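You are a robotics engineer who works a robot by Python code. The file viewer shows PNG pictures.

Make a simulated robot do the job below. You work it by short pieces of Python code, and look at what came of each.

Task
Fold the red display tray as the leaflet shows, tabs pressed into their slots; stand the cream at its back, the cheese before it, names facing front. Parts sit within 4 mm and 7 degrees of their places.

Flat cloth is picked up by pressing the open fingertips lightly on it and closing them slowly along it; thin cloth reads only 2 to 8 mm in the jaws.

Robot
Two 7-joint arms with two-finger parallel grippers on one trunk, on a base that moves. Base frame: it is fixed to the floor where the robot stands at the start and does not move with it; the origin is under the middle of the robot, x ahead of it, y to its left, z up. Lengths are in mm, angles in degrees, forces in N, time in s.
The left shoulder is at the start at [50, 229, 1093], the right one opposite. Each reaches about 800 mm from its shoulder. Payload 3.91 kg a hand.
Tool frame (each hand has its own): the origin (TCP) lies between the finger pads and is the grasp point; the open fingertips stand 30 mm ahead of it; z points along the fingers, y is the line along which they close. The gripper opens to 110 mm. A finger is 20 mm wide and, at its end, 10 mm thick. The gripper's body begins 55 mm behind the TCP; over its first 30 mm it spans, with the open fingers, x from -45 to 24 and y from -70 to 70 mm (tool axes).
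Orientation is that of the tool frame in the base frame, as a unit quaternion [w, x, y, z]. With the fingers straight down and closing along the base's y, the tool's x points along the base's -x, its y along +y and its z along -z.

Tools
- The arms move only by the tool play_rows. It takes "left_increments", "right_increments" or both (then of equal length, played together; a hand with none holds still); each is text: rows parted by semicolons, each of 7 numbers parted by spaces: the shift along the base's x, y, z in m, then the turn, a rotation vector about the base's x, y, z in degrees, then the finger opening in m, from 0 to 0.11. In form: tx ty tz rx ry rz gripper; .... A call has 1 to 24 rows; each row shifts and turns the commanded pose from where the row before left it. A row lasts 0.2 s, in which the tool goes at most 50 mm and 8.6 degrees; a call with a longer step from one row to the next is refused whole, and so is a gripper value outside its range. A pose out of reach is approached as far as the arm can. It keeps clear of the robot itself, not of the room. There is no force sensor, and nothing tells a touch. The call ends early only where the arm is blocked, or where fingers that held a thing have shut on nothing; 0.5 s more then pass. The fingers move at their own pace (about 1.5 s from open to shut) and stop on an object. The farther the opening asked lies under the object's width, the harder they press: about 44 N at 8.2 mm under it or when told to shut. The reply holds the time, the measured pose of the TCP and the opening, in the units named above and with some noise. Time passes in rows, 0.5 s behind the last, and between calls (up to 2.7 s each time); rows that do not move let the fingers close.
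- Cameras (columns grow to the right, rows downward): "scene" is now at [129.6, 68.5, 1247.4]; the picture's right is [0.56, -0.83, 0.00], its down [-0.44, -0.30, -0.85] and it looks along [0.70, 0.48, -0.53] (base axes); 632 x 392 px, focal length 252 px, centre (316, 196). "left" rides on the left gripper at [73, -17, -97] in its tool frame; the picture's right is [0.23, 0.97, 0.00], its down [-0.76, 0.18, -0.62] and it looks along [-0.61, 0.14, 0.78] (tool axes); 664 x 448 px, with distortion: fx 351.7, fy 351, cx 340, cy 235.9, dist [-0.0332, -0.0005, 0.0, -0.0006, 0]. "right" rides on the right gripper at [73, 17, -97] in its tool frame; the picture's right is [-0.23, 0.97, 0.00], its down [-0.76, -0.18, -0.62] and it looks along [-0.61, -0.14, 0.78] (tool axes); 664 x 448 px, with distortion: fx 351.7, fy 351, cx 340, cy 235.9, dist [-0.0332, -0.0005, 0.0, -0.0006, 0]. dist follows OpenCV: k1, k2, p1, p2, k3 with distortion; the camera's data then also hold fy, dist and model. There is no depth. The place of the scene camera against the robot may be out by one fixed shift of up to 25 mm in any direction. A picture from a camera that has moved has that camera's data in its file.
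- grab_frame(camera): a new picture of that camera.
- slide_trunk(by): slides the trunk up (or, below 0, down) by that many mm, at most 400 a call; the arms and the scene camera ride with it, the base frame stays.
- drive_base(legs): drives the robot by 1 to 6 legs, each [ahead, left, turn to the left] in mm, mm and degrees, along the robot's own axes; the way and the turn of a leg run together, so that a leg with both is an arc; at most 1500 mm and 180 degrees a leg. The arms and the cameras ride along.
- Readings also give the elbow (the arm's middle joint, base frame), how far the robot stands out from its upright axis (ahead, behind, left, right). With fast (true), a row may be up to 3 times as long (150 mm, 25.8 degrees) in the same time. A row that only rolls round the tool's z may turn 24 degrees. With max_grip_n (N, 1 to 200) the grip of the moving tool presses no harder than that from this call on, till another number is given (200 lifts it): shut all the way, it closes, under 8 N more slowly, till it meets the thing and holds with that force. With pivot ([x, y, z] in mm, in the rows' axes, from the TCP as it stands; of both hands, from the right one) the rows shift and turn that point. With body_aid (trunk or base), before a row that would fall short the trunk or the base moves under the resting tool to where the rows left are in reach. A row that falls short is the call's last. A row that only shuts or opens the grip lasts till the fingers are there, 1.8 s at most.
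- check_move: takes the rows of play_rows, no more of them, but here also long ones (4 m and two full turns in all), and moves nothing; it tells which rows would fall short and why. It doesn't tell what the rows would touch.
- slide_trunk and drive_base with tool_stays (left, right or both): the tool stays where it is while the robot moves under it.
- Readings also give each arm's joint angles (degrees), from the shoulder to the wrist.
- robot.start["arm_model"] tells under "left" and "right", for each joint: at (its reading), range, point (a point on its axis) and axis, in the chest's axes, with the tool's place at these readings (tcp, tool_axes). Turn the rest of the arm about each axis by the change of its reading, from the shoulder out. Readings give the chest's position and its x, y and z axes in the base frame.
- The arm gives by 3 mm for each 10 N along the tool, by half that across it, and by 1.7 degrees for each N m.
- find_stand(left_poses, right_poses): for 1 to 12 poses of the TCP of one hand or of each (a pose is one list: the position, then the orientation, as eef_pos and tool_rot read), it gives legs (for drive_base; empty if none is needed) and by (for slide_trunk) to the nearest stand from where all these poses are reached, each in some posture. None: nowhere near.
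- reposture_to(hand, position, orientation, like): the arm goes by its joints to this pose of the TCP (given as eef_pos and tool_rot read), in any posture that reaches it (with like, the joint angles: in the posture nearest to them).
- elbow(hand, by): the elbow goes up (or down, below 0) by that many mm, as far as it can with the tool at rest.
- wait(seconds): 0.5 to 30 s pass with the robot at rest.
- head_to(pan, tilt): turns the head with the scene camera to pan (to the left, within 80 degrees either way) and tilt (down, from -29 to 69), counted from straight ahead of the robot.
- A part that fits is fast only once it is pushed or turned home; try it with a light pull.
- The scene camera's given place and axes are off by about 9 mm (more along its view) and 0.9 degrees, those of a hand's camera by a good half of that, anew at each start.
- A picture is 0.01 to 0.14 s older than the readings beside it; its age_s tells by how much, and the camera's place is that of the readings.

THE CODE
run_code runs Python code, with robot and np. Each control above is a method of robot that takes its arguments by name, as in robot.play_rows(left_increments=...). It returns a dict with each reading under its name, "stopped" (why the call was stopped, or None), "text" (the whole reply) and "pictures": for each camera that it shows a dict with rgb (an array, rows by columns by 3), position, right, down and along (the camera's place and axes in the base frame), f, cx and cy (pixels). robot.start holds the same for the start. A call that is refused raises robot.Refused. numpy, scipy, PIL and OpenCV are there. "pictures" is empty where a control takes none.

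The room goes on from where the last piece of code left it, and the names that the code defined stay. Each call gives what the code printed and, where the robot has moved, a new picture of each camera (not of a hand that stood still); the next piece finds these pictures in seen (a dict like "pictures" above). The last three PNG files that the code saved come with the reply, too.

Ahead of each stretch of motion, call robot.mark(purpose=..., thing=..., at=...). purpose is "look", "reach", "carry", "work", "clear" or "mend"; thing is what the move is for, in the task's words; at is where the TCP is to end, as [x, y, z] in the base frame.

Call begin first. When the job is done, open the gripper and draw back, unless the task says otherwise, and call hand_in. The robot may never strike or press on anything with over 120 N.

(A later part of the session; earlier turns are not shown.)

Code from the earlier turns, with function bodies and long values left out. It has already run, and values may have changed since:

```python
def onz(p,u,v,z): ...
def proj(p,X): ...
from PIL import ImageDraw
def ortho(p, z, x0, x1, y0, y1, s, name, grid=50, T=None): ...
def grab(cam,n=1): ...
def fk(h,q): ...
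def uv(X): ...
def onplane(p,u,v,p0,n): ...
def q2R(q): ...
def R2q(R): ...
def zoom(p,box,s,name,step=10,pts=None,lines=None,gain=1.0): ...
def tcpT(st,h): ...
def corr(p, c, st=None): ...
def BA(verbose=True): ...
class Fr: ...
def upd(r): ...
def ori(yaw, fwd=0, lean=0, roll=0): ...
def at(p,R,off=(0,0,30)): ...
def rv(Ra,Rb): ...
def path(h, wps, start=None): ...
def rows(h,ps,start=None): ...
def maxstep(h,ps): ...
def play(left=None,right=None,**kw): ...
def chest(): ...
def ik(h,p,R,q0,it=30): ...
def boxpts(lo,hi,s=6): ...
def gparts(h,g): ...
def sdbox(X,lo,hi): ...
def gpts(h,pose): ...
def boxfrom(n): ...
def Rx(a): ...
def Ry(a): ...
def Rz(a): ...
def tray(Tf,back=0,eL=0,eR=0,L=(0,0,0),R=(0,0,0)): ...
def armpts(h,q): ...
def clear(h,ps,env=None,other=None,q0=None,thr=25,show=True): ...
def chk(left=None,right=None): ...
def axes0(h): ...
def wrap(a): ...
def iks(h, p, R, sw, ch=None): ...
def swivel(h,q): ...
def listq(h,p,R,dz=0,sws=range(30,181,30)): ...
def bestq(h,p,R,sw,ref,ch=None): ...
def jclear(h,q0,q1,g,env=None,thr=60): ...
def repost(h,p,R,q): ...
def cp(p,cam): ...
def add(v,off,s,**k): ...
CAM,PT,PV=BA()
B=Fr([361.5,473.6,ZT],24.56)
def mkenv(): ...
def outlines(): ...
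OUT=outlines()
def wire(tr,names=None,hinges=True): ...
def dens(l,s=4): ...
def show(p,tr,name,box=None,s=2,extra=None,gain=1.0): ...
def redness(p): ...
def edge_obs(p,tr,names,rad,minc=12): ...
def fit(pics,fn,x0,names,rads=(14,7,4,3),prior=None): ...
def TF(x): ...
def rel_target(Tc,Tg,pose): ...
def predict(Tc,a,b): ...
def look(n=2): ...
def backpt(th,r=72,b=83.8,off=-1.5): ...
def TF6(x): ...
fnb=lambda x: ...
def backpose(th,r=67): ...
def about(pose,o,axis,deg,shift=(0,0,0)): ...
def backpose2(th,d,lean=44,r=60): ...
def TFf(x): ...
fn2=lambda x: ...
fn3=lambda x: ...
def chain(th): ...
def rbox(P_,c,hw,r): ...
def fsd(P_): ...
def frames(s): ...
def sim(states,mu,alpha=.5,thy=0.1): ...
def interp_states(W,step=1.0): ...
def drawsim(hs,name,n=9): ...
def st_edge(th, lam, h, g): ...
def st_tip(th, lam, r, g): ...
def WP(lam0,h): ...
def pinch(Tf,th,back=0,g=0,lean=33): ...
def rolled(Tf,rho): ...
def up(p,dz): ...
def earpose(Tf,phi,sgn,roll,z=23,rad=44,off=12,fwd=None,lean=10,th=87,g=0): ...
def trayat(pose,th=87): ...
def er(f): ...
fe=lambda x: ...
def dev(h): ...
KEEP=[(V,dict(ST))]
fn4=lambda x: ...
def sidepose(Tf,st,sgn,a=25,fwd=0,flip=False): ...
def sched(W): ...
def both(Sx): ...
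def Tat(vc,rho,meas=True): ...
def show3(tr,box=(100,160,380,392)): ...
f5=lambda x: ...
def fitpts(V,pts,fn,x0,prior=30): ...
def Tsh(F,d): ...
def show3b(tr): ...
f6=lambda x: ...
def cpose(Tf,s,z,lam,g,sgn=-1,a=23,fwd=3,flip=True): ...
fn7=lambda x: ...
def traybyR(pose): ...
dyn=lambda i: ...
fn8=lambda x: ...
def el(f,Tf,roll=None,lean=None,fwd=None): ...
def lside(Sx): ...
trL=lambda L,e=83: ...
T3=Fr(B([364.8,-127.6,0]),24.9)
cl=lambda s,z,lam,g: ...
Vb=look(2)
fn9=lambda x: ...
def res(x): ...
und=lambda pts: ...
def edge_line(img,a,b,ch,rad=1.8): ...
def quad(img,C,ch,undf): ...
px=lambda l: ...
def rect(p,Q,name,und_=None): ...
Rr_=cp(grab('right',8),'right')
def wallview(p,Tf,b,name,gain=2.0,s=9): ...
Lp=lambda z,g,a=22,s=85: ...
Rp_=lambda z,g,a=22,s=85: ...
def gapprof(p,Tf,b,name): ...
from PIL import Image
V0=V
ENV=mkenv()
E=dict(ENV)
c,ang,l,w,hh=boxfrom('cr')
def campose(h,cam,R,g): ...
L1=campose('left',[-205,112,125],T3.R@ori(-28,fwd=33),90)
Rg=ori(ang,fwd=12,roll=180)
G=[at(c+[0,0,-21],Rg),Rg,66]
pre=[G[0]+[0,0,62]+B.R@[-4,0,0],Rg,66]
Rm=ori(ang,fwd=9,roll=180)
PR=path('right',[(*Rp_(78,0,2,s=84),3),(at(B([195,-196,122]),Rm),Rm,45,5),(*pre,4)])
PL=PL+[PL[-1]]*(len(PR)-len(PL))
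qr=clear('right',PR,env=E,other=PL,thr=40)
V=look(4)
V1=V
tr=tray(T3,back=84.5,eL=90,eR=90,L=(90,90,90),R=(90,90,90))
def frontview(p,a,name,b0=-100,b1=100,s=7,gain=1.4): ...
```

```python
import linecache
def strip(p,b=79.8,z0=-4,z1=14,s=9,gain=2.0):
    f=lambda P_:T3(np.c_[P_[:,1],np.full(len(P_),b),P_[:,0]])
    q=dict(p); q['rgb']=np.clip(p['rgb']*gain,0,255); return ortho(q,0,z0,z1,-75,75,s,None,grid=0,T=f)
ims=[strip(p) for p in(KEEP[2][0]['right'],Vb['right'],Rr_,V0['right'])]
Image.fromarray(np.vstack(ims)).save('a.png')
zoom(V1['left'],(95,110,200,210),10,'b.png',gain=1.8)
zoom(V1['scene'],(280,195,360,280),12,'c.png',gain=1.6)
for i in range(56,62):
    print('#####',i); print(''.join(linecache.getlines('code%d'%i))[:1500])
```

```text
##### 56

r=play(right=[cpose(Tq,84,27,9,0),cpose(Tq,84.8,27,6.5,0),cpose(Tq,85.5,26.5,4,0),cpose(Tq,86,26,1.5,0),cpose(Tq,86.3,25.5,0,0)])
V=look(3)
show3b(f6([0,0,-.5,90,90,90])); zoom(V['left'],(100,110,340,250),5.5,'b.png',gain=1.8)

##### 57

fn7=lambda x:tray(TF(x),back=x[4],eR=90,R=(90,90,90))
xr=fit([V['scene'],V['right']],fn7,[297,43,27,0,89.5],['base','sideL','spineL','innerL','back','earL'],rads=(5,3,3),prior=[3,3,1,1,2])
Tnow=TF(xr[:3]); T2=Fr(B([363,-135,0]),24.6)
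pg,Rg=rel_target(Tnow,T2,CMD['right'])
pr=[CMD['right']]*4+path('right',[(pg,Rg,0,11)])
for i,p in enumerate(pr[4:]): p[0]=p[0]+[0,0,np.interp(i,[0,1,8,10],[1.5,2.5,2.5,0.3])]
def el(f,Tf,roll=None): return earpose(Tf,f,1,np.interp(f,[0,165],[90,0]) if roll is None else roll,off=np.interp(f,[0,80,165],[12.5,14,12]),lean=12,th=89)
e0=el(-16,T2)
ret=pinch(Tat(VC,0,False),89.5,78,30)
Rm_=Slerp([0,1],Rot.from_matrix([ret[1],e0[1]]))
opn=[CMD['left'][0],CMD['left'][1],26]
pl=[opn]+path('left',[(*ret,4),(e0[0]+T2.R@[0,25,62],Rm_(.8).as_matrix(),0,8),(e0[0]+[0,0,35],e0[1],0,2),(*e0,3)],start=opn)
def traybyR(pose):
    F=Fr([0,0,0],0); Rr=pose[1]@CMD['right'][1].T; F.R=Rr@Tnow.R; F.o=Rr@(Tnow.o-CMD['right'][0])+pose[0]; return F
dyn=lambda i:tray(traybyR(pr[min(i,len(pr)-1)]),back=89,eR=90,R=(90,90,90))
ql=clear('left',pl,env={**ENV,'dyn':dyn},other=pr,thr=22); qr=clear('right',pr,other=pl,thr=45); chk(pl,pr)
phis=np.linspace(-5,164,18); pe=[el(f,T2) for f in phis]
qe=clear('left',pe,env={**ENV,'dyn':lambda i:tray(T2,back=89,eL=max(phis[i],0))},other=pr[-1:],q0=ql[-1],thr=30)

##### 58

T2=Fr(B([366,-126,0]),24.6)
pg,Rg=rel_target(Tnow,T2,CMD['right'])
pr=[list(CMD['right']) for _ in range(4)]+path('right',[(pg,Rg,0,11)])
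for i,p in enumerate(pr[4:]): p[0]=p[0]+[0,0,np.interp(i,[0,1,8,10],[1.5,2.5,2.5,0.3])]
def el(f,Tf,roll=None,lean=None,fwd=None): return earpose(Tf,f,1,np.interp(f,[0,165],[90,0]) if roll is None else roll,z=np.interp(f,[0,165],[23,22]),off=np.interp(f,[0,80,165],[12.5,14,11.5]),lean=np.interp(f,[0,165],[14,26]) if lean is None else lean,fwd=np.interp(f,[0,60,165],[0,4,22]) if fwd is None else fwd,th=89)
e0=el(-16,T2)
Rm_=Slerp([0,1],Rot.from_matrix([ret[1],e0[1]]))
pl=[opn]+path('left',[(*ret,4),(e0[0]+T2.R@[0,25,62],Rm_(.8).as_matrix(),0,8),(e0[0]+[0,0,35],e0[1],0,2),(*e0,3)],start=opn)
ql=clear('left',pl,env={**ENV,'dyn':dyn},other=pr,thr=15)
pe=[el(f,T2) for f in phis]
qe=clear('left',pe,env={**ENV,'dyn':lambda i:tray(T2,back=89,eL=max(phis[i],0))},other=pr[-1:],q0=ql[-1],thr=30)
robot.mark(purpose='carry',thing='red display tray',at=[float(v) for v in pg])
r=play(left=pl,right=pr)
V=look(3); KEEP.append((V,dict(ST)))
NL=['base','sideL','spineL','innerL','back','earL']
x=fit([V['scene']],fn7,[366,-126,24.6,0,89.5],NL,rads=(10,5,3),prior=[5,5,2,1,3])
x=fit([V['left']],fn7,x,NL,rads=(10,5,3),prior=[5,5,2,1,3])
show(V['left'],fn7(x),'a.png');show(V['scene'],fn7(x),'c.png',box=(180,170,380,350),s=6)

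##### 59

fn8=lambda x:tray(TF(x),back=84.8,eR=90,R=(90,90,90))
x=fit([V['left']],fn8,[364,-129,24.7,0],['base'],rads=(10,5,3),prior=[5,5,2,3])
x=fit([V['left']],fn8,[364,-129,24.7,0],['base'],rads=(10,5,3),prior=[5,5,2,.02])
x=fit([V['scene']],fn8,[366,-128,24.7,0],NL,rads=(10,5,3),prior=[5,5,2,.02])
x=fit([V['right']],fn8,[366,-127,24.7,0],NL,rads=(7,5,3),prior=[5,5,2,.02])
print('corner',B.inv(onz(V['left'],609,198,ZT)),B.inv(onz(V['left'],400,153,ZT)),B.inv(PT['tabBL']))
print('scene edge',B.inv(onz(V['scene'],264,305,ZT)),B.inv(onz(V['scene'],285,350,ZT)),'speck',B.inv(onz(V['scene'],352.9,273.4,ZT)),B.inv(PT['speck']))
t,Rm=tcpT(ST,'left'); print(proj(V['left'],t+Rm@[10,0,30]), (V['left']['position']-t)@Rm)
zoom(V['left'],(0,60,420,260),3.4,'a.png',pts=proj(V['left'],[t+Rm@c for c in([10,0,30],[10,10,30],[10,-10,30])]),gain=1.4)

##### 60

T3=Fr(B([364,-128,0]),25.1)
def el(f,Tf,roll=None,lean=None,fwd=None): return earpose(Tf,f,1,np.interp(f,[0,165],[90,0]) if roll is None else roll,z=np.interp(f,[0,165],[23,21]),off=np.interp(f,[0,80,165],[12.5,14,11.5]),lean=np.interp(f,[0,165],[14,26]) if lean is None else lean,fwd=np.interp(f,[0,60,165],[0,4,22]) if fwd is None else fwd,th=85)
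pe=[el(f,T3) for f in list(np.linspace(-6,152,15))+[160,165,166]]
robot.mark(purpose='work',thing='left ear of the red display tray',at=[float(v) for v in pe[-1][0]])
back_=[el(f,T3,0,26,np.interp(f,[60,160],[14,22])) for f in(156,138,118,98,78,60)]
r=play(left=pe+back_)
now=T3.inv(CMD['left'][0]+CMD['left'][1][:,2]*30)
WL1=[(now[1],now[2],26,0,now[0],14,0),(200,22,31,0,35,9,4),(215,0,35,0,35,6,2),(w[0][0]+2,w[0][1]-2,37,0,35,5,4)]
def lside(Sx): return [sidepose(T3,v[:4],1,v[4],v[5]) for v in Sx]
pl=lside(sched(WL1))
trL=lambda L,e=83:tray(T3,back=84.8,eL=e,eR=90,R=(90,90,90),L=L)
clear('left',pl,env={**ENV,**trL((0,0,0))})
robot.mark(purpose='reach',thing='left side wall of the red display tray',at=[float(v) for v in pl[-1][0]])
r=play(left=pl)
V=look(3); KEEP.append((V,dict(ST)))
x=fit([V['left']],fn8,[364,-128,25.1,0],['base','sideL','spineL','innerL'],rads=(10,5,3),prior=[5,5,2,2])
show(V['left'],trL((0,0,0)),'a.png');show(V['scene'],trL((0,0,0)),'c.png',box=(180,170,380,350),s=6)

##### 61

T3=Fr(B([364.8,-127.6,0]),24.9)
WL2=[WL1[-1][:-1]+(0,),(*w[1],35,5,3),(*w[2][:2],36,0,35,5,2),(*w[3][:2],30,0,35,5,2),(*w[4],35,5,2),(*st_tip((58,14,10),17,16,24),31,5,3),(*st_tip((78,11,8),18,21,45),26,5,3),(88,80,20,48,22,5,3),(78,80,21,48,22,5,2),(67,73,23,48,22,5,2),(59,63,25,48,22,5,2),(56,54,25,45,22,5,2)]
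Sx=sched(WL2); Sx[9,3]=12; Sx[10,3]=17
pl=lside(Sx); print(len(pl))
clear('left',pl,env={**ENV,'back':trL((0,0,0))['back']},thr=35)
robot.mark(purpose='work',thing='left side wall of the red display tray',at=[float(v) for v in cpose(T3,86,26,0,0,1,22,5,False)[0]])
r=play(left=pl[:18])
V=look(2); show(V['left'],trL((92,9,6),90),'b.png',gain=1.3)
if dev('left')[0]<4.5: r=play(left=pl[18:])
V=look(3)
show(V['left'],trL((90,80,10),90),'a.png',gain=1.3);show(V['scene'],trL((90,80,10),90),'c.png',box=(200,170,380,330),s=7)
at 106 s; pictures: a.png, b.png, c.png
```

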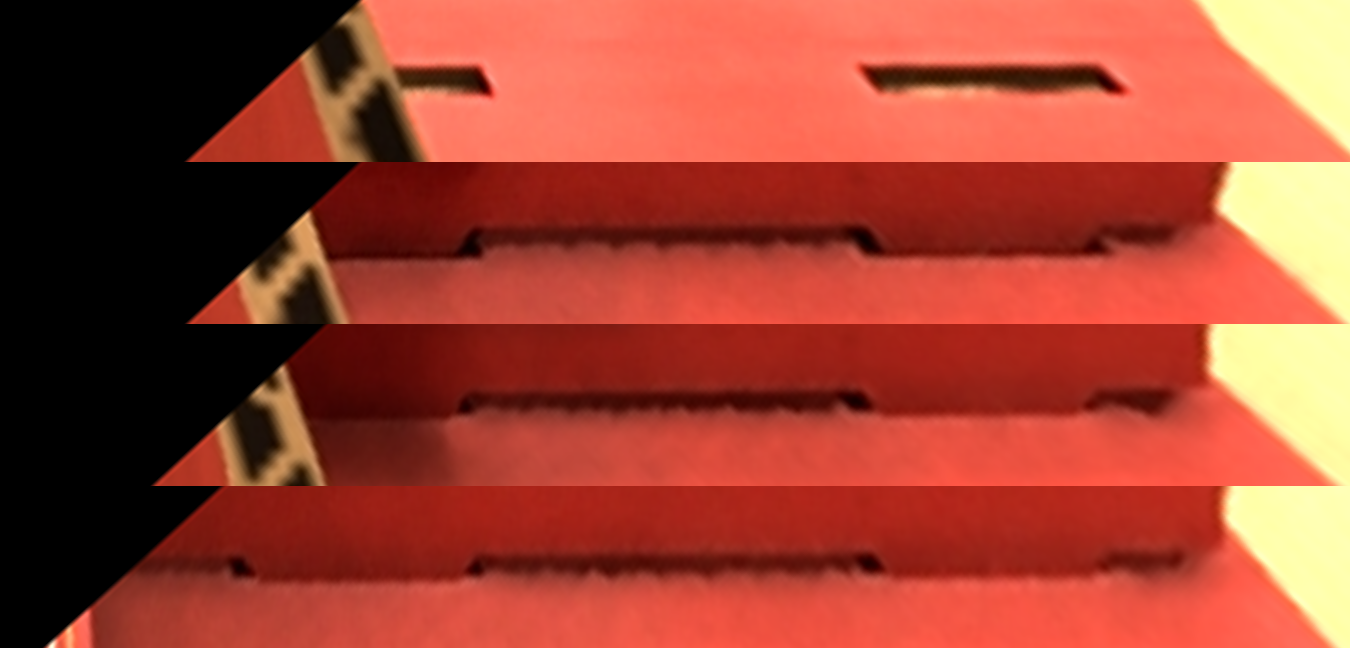

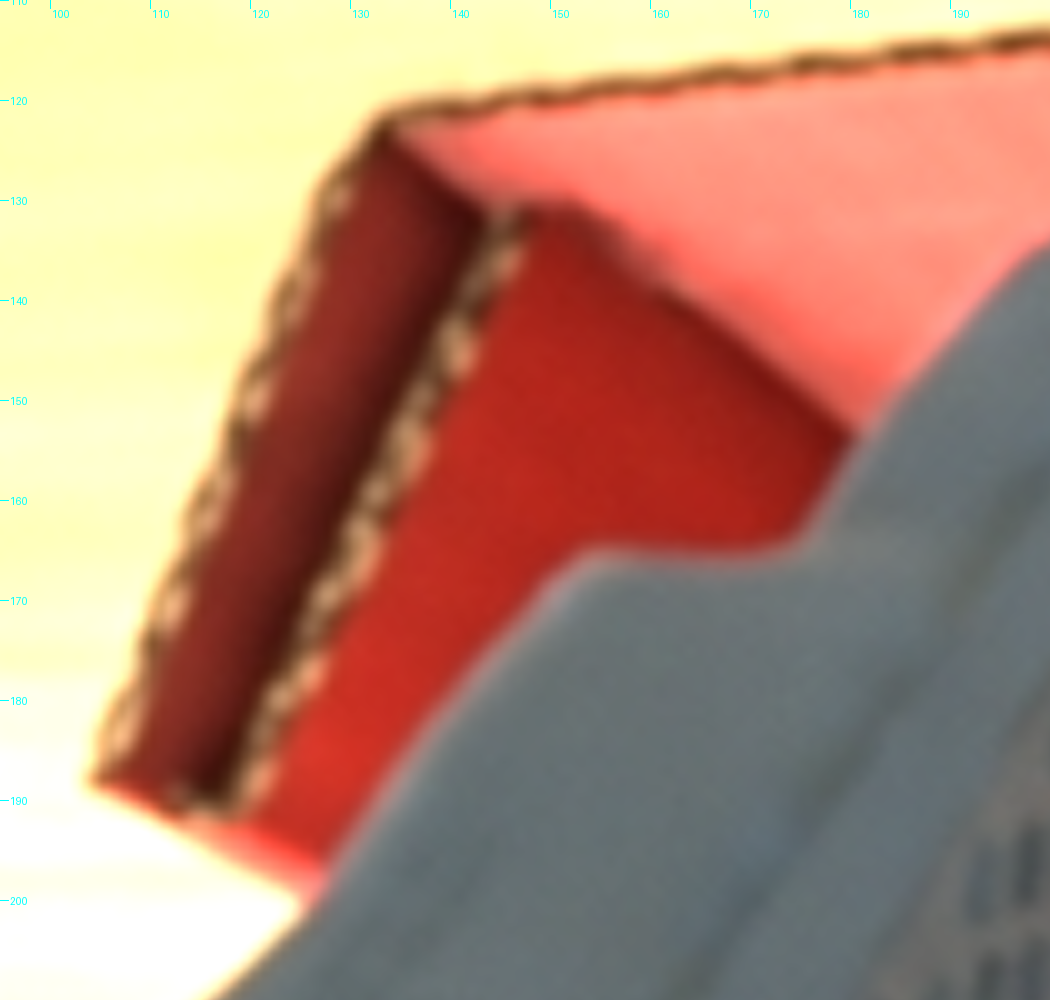

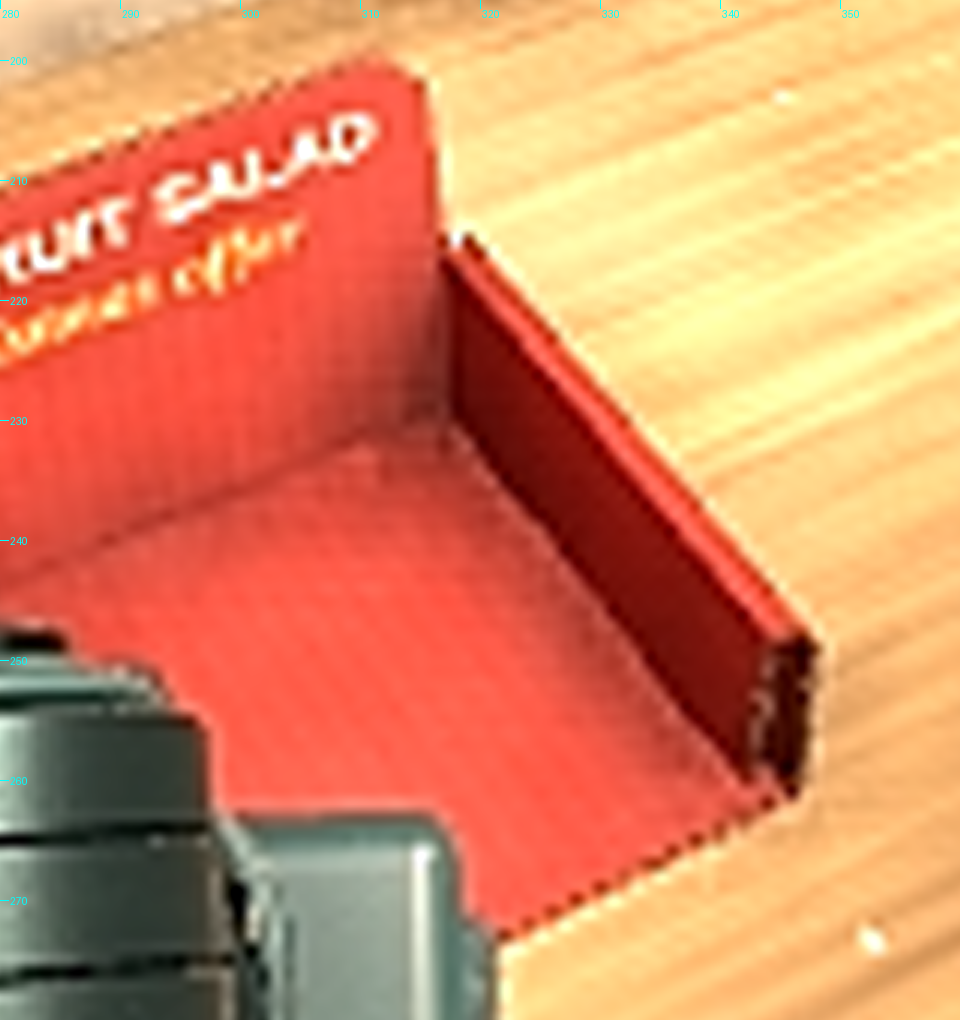

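```python
LQ=lambda z,g,a=-15,s=86,f=25:cpose(T3,s,z,0,g,1,a,f,False)
Rm=T3.R@ori(-7,fwd=27)
pl=path('left',[(at(T3([-45,83,55]),Rm),Rm,45,4),(*LQ(34,26),4)])
clear('left',pl,env=E,thr=30)
robot.mark(purpose='work',thing='left tabs of the red display tray',at=[float(x) for x in LQ(19,0)[0]])
play(left=pl)
Va=look(3)
play(left=[LQ(34,0)],max_grip_n=12)
Vb2=look(3)
show(Va['left'],None,'a.png',s=2,gain=1.3)
show(Vb2['left'],None,'b.png',s=2,gain=1.3)
```

```text
left steps [10.8  5.5] ikerr 0.2 q end [ 61.29  21.11 -79.07  98.59  38.68 -96.8   95.96] 
  near: {('finger', 'sideL'): (8.5, 7), ('finger', 'spineL'): (9.0, 7), ('finger', 'innerL'): (7.5, 7), ('finger', 'earL'): (17.5, 7), ('finger', 'bench'): (29.8, 7), ('finger', 'base'): (26.8, 7)}
left tcp [684.1 574.8 901.8] err [-0.92 -0.72 -0.39] [ 0.3   0.12 -0.23] gap 26.1 q [61.5, 20.8, -79.2, 98.3, 38.8, -97.1, 95.7] elbow(bench) [281.09 258.78 221.6 ]
right tcp [534.  303.7 978.6] err [0.33 0.2  0.57] [-0.18  0.09 -0.4 ] gap 66.4 q [112.6, 59.6, -124.4, 139.9, -104.4, 65.4, 57.1] elbow(bench) [-139.72 -441.91  419.1 ]
t 108.6 chest [201.0, 498.1, 1203.3] [("left joints allow a turn about the tool's z of", [290.0, -120.0])]
left tcp [684.  574.8 901.8] err [-1.02 -0.72 -0.39] [ 0.3   0.12 -0.23] gap 8.8 q [61.5, 20.8, -79.1, 98.3, 38.8, -97.0, 95.7] elbow(bench) [281.09 258.78 221.6 ]
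right tcp [534.1 303.7 978.6] err [0.43 0.2  0.57] [-0.18  0.09 -0.4 ] gap 66.4 q [112.6, 59.6, -124.4, 139.9, -104.4, 65.4, 57.1] elbow(bench) [-139.72 -441.91  419.1 ]
t 110.1 chest [201.1, 498.1, 1203.3] [("left joints allow a turn about the tool's z of", [290.0, -120.0])]
at 110 s; pictures: scene, left, a.png, b.png
```

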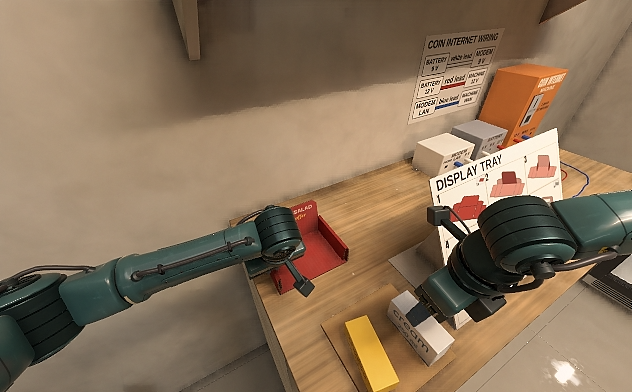

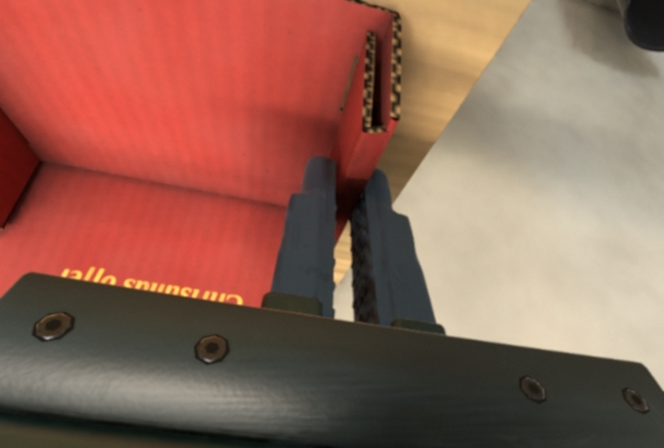

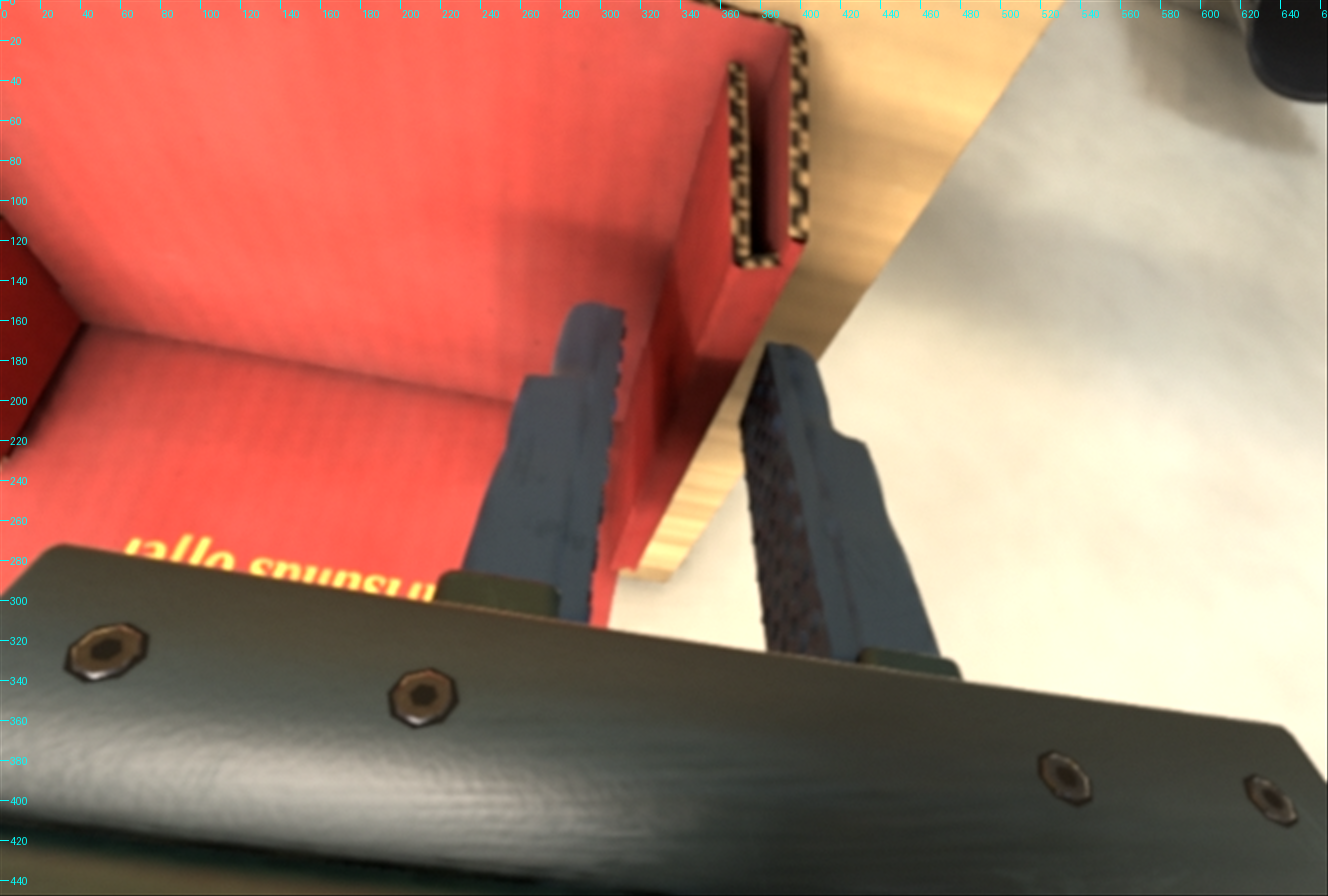

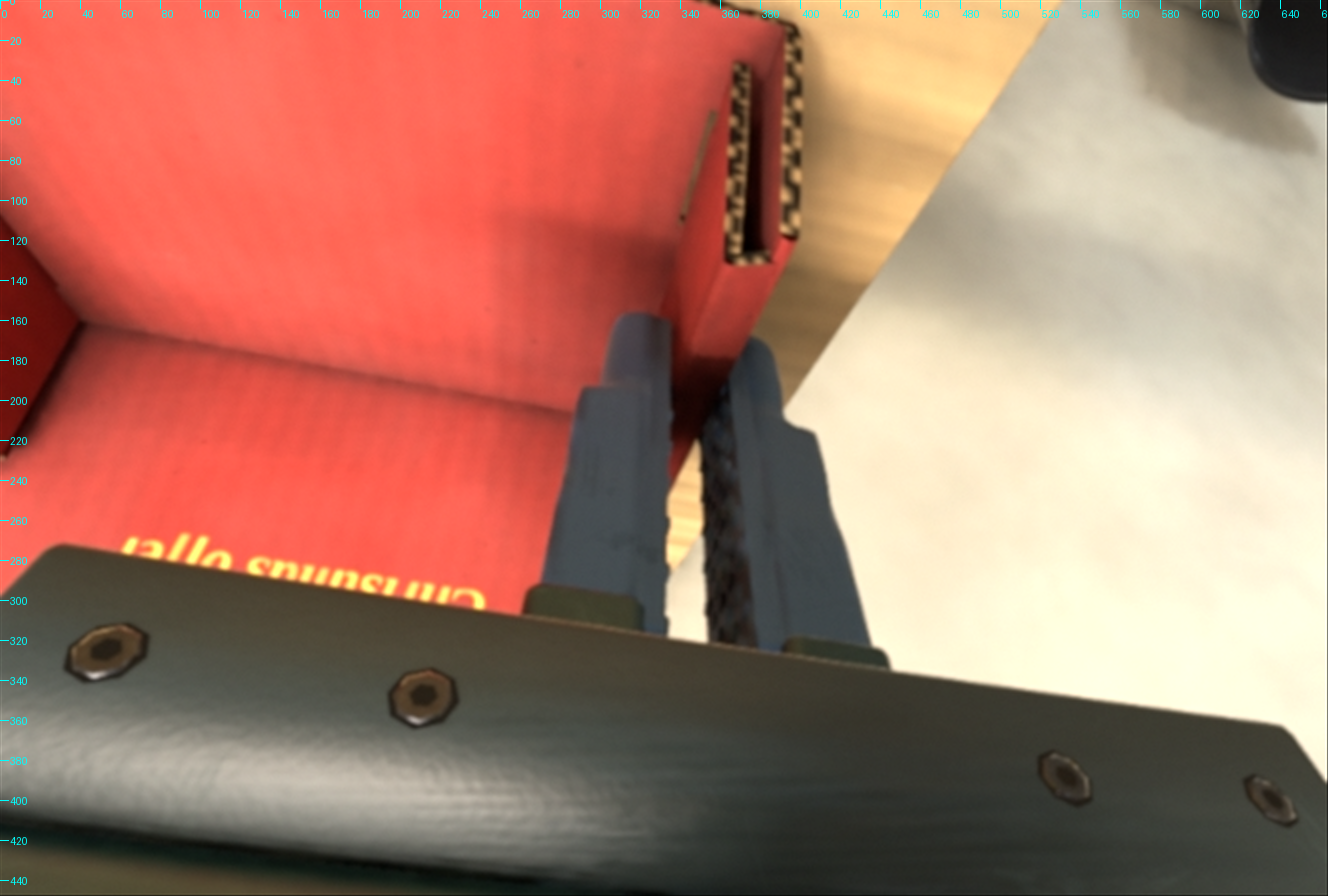

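```python
def xsec(p,a=-64,b0=72,b1=98,s=14,gain=1.4):
    f=lambda P_:T3(np.c_[np.full(len(P_),a),P_[:,1],P_[:,0]])
    q=dict(p); q['rgb']=np.clip(p['rgb']*gain,0,255); return ortho(q,0,-6,62,b0,b1,s,None,grid=0,T=f)
play(left=[LQ(z,0) for z in(31,28,25.5,23.5,22)])
Vc=look(3)
def panel(ps,name):
    im=np.hstack([xsec(p) for p in ps]); I=Image.fromarray(im); d=ImageDraw.Draw(I,'RGBA')
    for z in range(-5,62,5): d.line([(0,(62-z)*14),(I.width,(62-z)*14)],fill=(0,255,255,70)); d.text((2,(62-z)*14),str(z),fill=(0,0,255,255))
    I.save(name)
panel([Va['left'],Vb2['left'],Vc['left']],'a.png')
```

```text
left tcp [686.  573.9 898. ] err [ 0.98 -1.62  7.81] [ 0.47 -0.35  0.04] gap 9.6 q [61.0, 20.4, -79.4, 97.7, 37.7, -96.7, 95.9] elbow(bench) [277.79 254.68 221.6 ]
right tcp [532.9 305.4 979. ] err [-0.77  1.9   0.97] [-0.19  0.08 -0.26] gap 66.4 q [112.5, 59.6, -124.4, 139.8, -104.5, 65.3, 57.1] elbow(bench) [-139.72 -441.91  419.1 ]
t 111.5 chest [198.8, 500.2, 1202.9] [("left joints allow a turn about the tool's z of", [290.0, -120.0])]
at 112 s; pictures: scene, left, a.png
```

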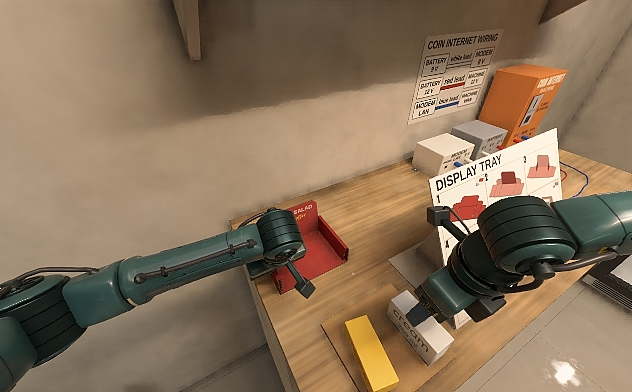

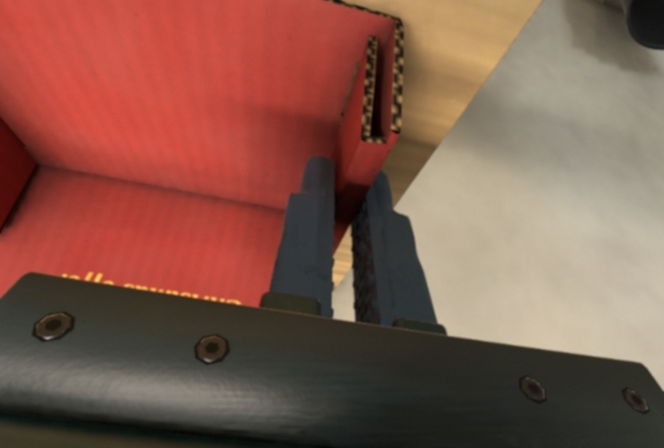

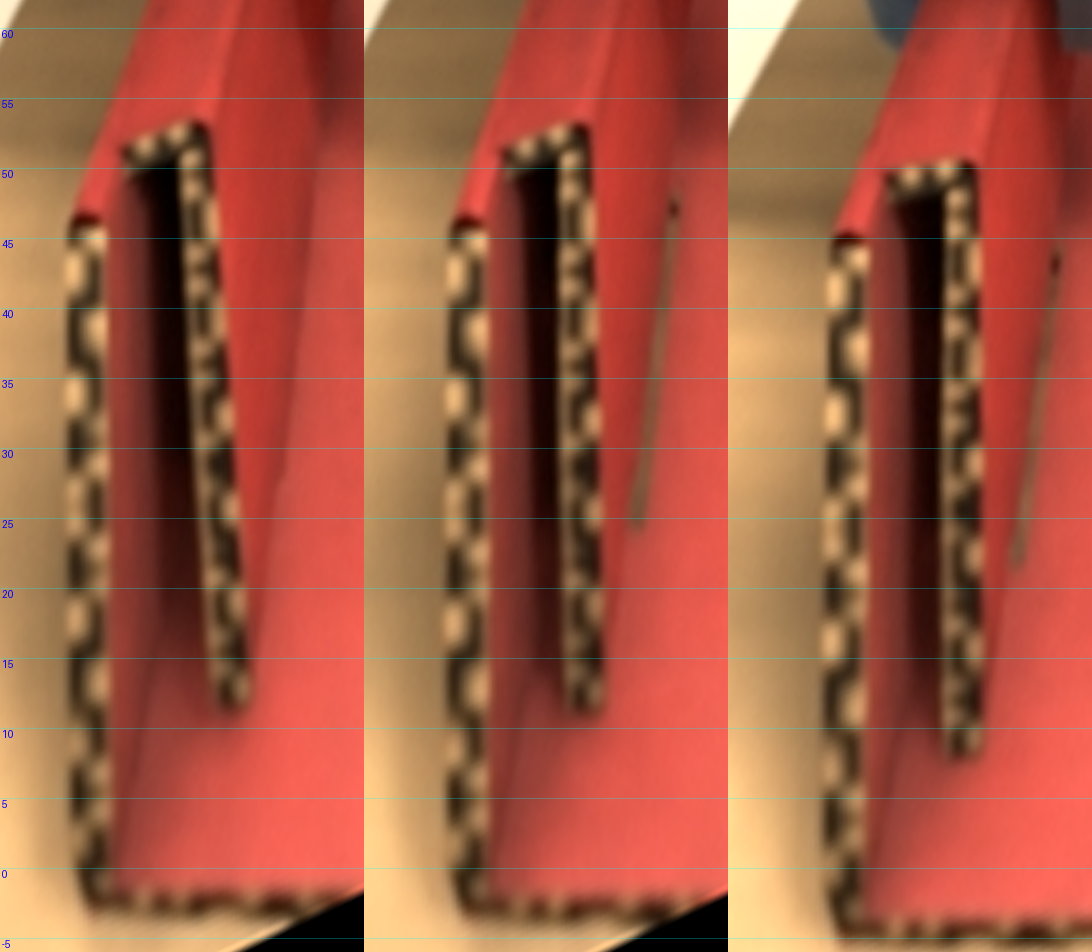

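```python
play(left=[LQ(z,0) for z in(20,18,16.5)])
Vd=look(3)
panel([Vb2['left'],Vc['left'],Vd['left']],'a.png')
```

```text
left tcp [687.4 574.  892.9] err [ 2.38 -1.52  8.21] [ 0.23 -0.4   0.1 ] gap 9.5 q [60.4, 20.5, -79.5, 97.3, 37.4, -95.8, 96.0] elbow(bench) [276.28 254.27 216.7 ]
right tcp [532.8 305.1 979.1] err [-0.87  1.6   1.07] [-0.18  0.09 -0.4 ] gap 66.4 q [112.6, 59.6, -124.4, 139.8, -104.4, 65.4, 57.1] elbow(bench) [-139.72 -441.91  419.1 ]
t 112.5 chest [198.7, 500.0, 1202.8] [("left joints allow a turn about the tool's z of", [290.0, -120.0])]
at 113 s; pictures: scene, left, a.png
```

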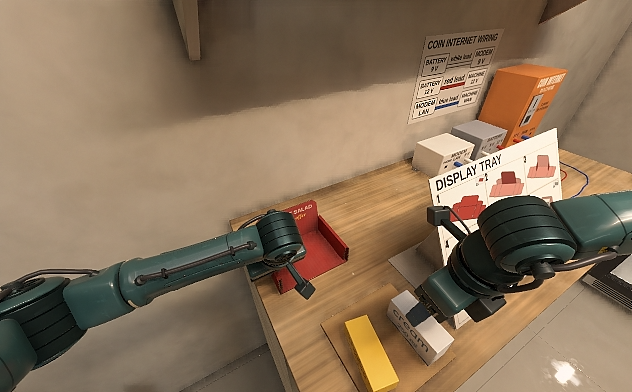

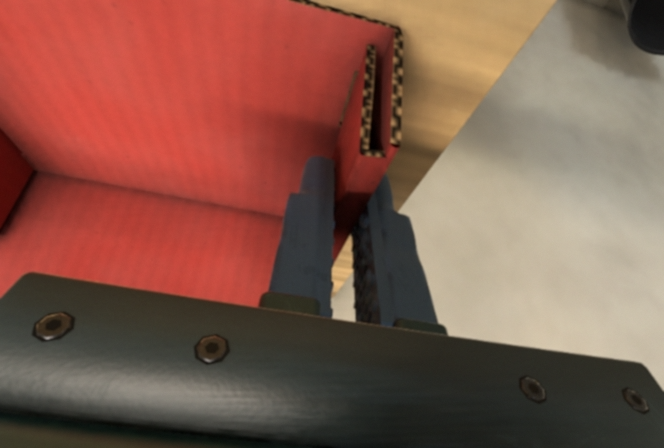

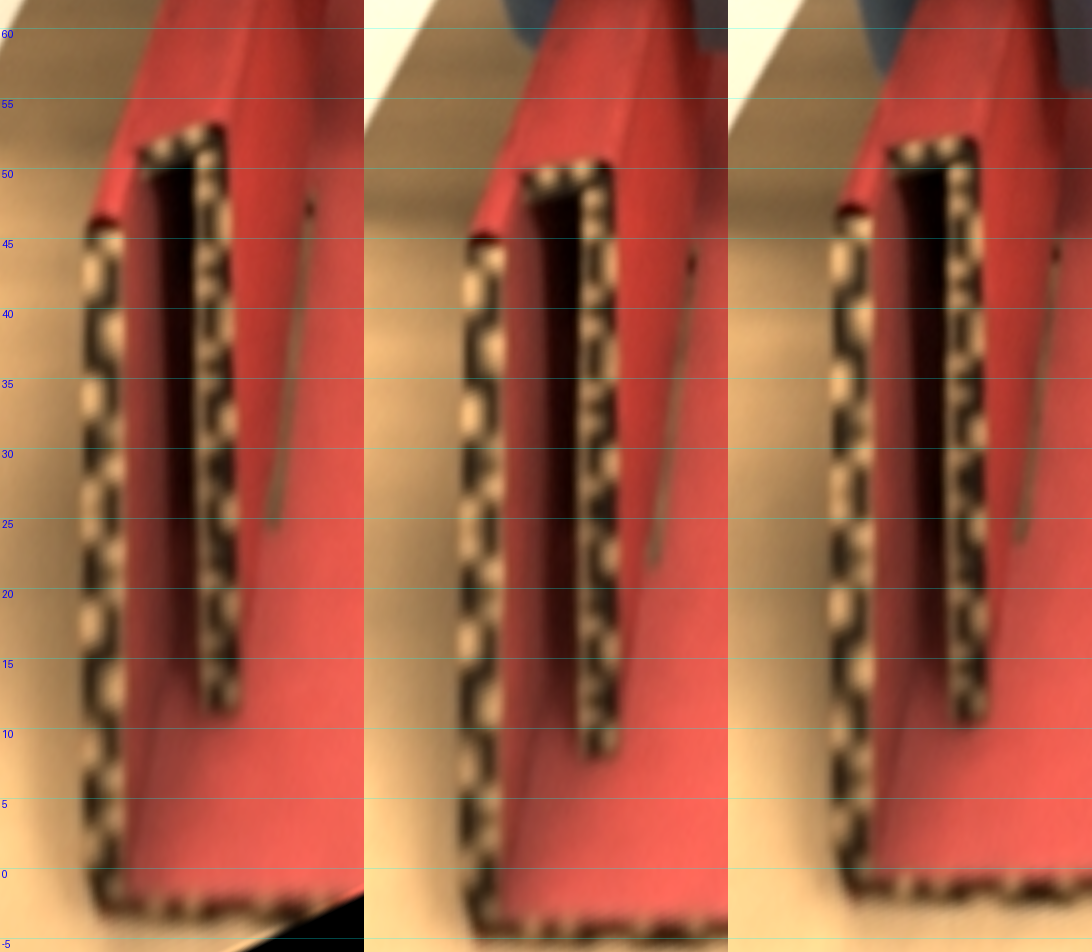

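```python
play(left=[LQ(16,17),LQ(20,24),LQ(34,26)])
Ve=look(3)
panel([Va['left'],Vd['left'],Ve['left']],'a.png')
```

```text
left tcp [685.7 574.6 902.5] err [ 0.68 -0.92  0.31] [ 0.15  0.09 -0.03] gap 26.6 q [61.1, 20.5, -78.6, 98.1, 38.5, -97.4, 95.6] elbow(bench) [278.13 255.18 220.1 ]
right tcp [533.1 305.  977.6] err [-0.57  1.5  -0.43] [-0.18  0.09 -0.4 ] gap 66.4 q [112.6, 59.6, -124.4, 139.9, -104.4, 65.4, 57.1] elbow(bench) [-139.72 -441.91  419.1 ]
t 114.1 chest [201.3, 498.6, 1203.8] [("left joints allow a turn about the tool's z of", [290.0, -120.0])]
at 114 s; pictures: scene, left, a.png
```

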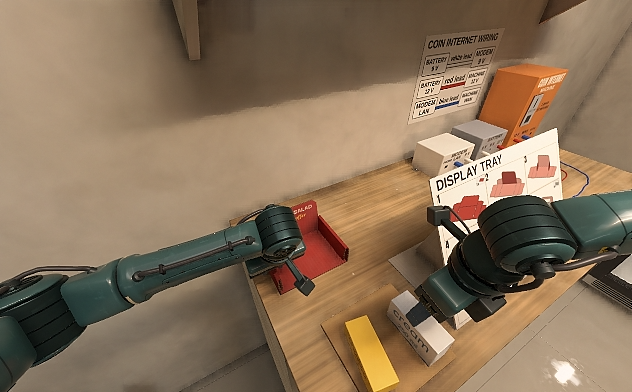

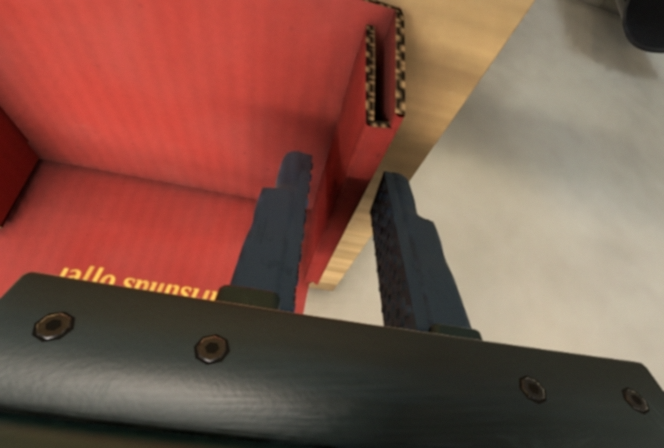

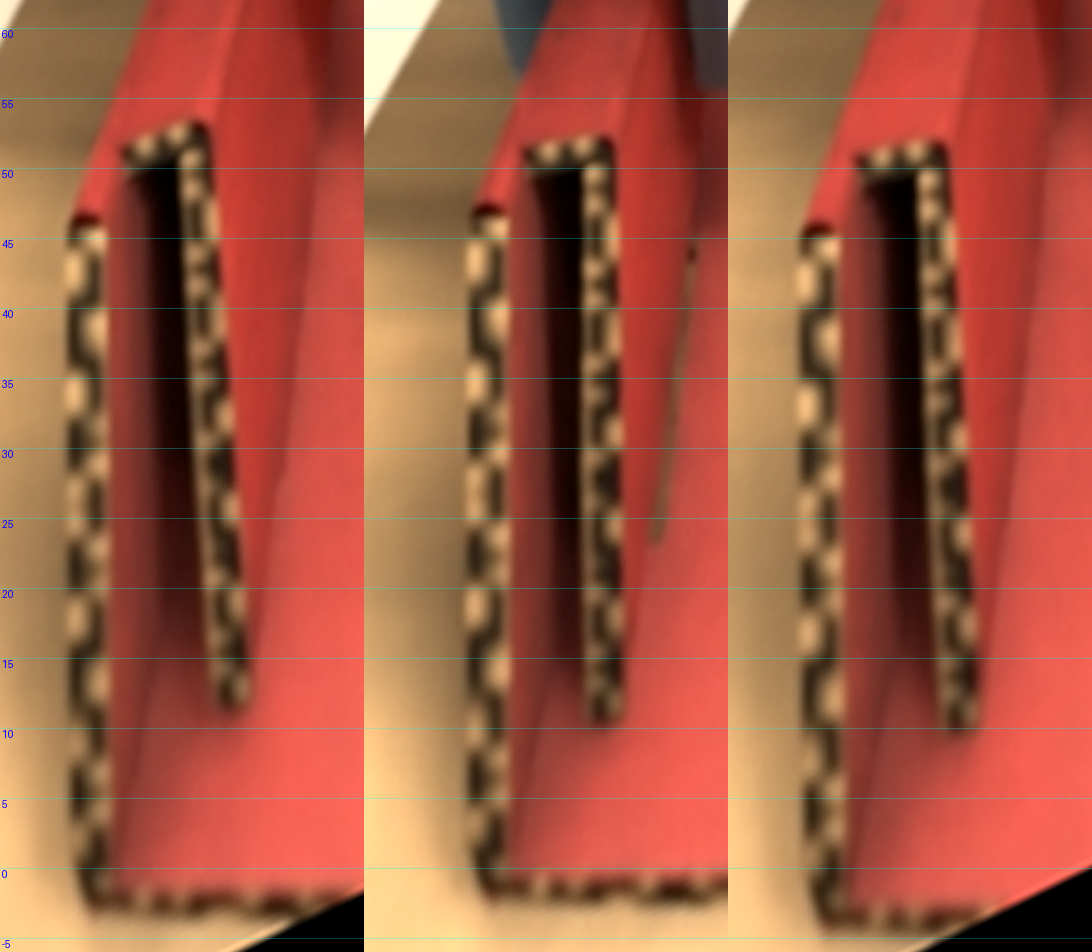

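```python
LT=lambda z,g,lam=-8:cpose(T3,85,z,lam,g,1,-8,25,False)
pl=[cpose(T3,86,50,-2,24,1,-13,25,False),LT(62,20,-5),LT(64,0),LT(62,0),LT(58,0),LT(55,0),LT(52,0),LT(49,0),LT(47,0),LT(47,0)]
robot.mark(purpose='work',thing='left tabs of the red display tray',at=[float(x) for x in pl[-1][0]])
play(left=pl,max_grip_n=200)
Vf=look(3)
panel([Va['left'],Ve['left'],Vf['left']],'a.png')
```

```text
left tcp [694.9 573.3 923.8] err [ 1.52 -0.83  8.88] [ 0.1  -0.57  0.05] gap 0.0 q [65.5, 15.9, -79.8, 92.2, 41.7, -103.9, 92.2] elbow(bench) [283.32 227.08 240.2 ]
right tcp [532.2 302.9 978.3] err [-1.47 -0.6   0.27] [-0.18  0.08 -0.38] gap 66.4 q [112.5, 59.6, -124.4, 139.8, -104.6, 65.3, 57.2] elbow(bench) [-139.72 -441.91  419.1 ]
t 116.2 chest [199.7, 499.0, 1204.3] [("left joints allow a turn about the tool's z of", [280.0, -130.0])]
at 116 s; pictures: scene, left, a.png
```

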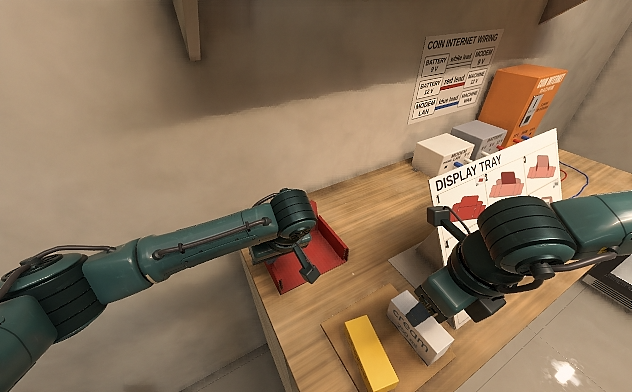

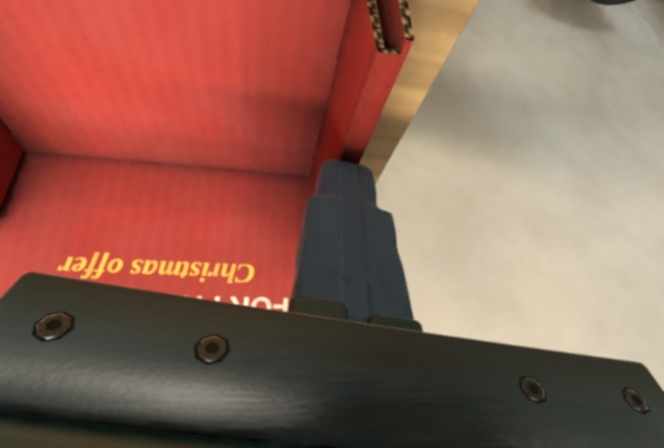

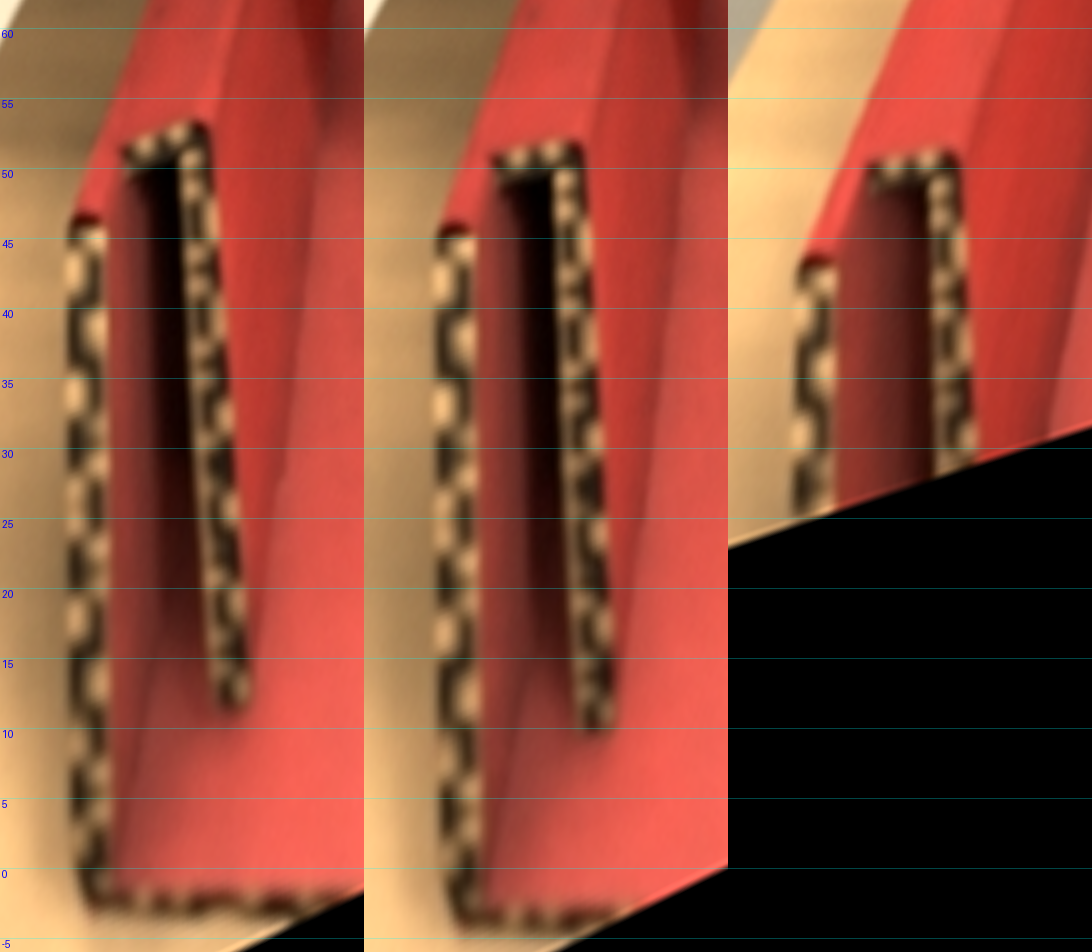

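```python
def readavg(c,n=6):
    ps=[cp(grab(c,1),c) for _ in range(n)]
    return np.array([p['position'] for p in ps])
print(readavg('right',3))
res_={}
for nm,VV in(('V1',V1),('Va',Va),('Vc',Vc),('Ve',Ve),('Vf',Vf)):
    p=VV['right']; img=np.asarray(p['rgb'],float)
    Q=quad(img,[(272,63),(363,41),(400,251),(327,263)],2,lambda P_:P_)
    X=np.array([onz(p,*q,907.7) for q in Q]); d=(X[0]+X[1]-X[2]-X[3])/2; w_=(X[0]+X[3]-X[1]-X[2])/2
    print(nm,'cream',X.mean(0),np.degrees(np.arctan2(d[1],d[0])).round(2),np.linalg.norm(d).round(1),np.linalg.norm(w_).round(1), 'rel tcp', (X.mean(0)-p['position']))
    Q2=np.array([(109,71),(192,67.5),(222,255),(157,254)],float)
    X=np.array([onz(p,*q,885.2) for q in Q2]); d=X[0]-X[3]; w_=X[0]-X[1]
    print('   cheese',(X[1]+X[3])/2,np.degrees(np.arctan2(d[1],d[0])).round(2),np.linalg.norm(d).round(1),np.linalg.norm(w_).round(1))
zoom(p,(80,20,440,290),3.8,'a.png',pts=list(Q)+list(Q2),lines=[proj(p,[PT[n+k] for k in('_tfl','_tfr','_tbr','_tbl','_tfl')]) for n in('cr','ch')])
```

```text
[[ 586.83  309.9  1078.57]
 [ 586.83  309.9  1078.57]
 [ 586.83  309.9  1078.57]]
V1 cream [540.81 307.32 907.7 ] 25.36 105.1 41.9 rel tcp [ -46.93   -3.28 -169.87]
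   cheese [509.06 402.29 885.2 ] 12.91 109.1 44.9
Va cream [542.22 307.42 907.7 ] 25.4 104.5 41.6 rel tcp [ -47.09   -3.78 -168.56]
   cheese [510.6  402.25 885.2 ] 12.8 108.6 44.6
Vc cream [540.76 307.15 907.7 ] 25.3 104.8 41.8 rel tcp [ -46.37   -4.04 -169.87]
   cheese [508.29 402.93 885.2 ] 12.7 109.2 44.8
Ve cream [539.85 305.53 907.7 ] 25.3 105.2 41.9 rel tcp [ -47.65   -3.96 -169.76]
   cheese [508.1  401.08 885.2 ] 12.61 109.3 44.8
Vf cream [540.28 306.02 907.7 ] 25.36 105.3 42.1 rel tcp [ -46.55   -3.87 -170.87]
   cheese [507.6  401.96 885.2 ] 12.82 109.7 45.1
at 116 s; pictures: a.png
```

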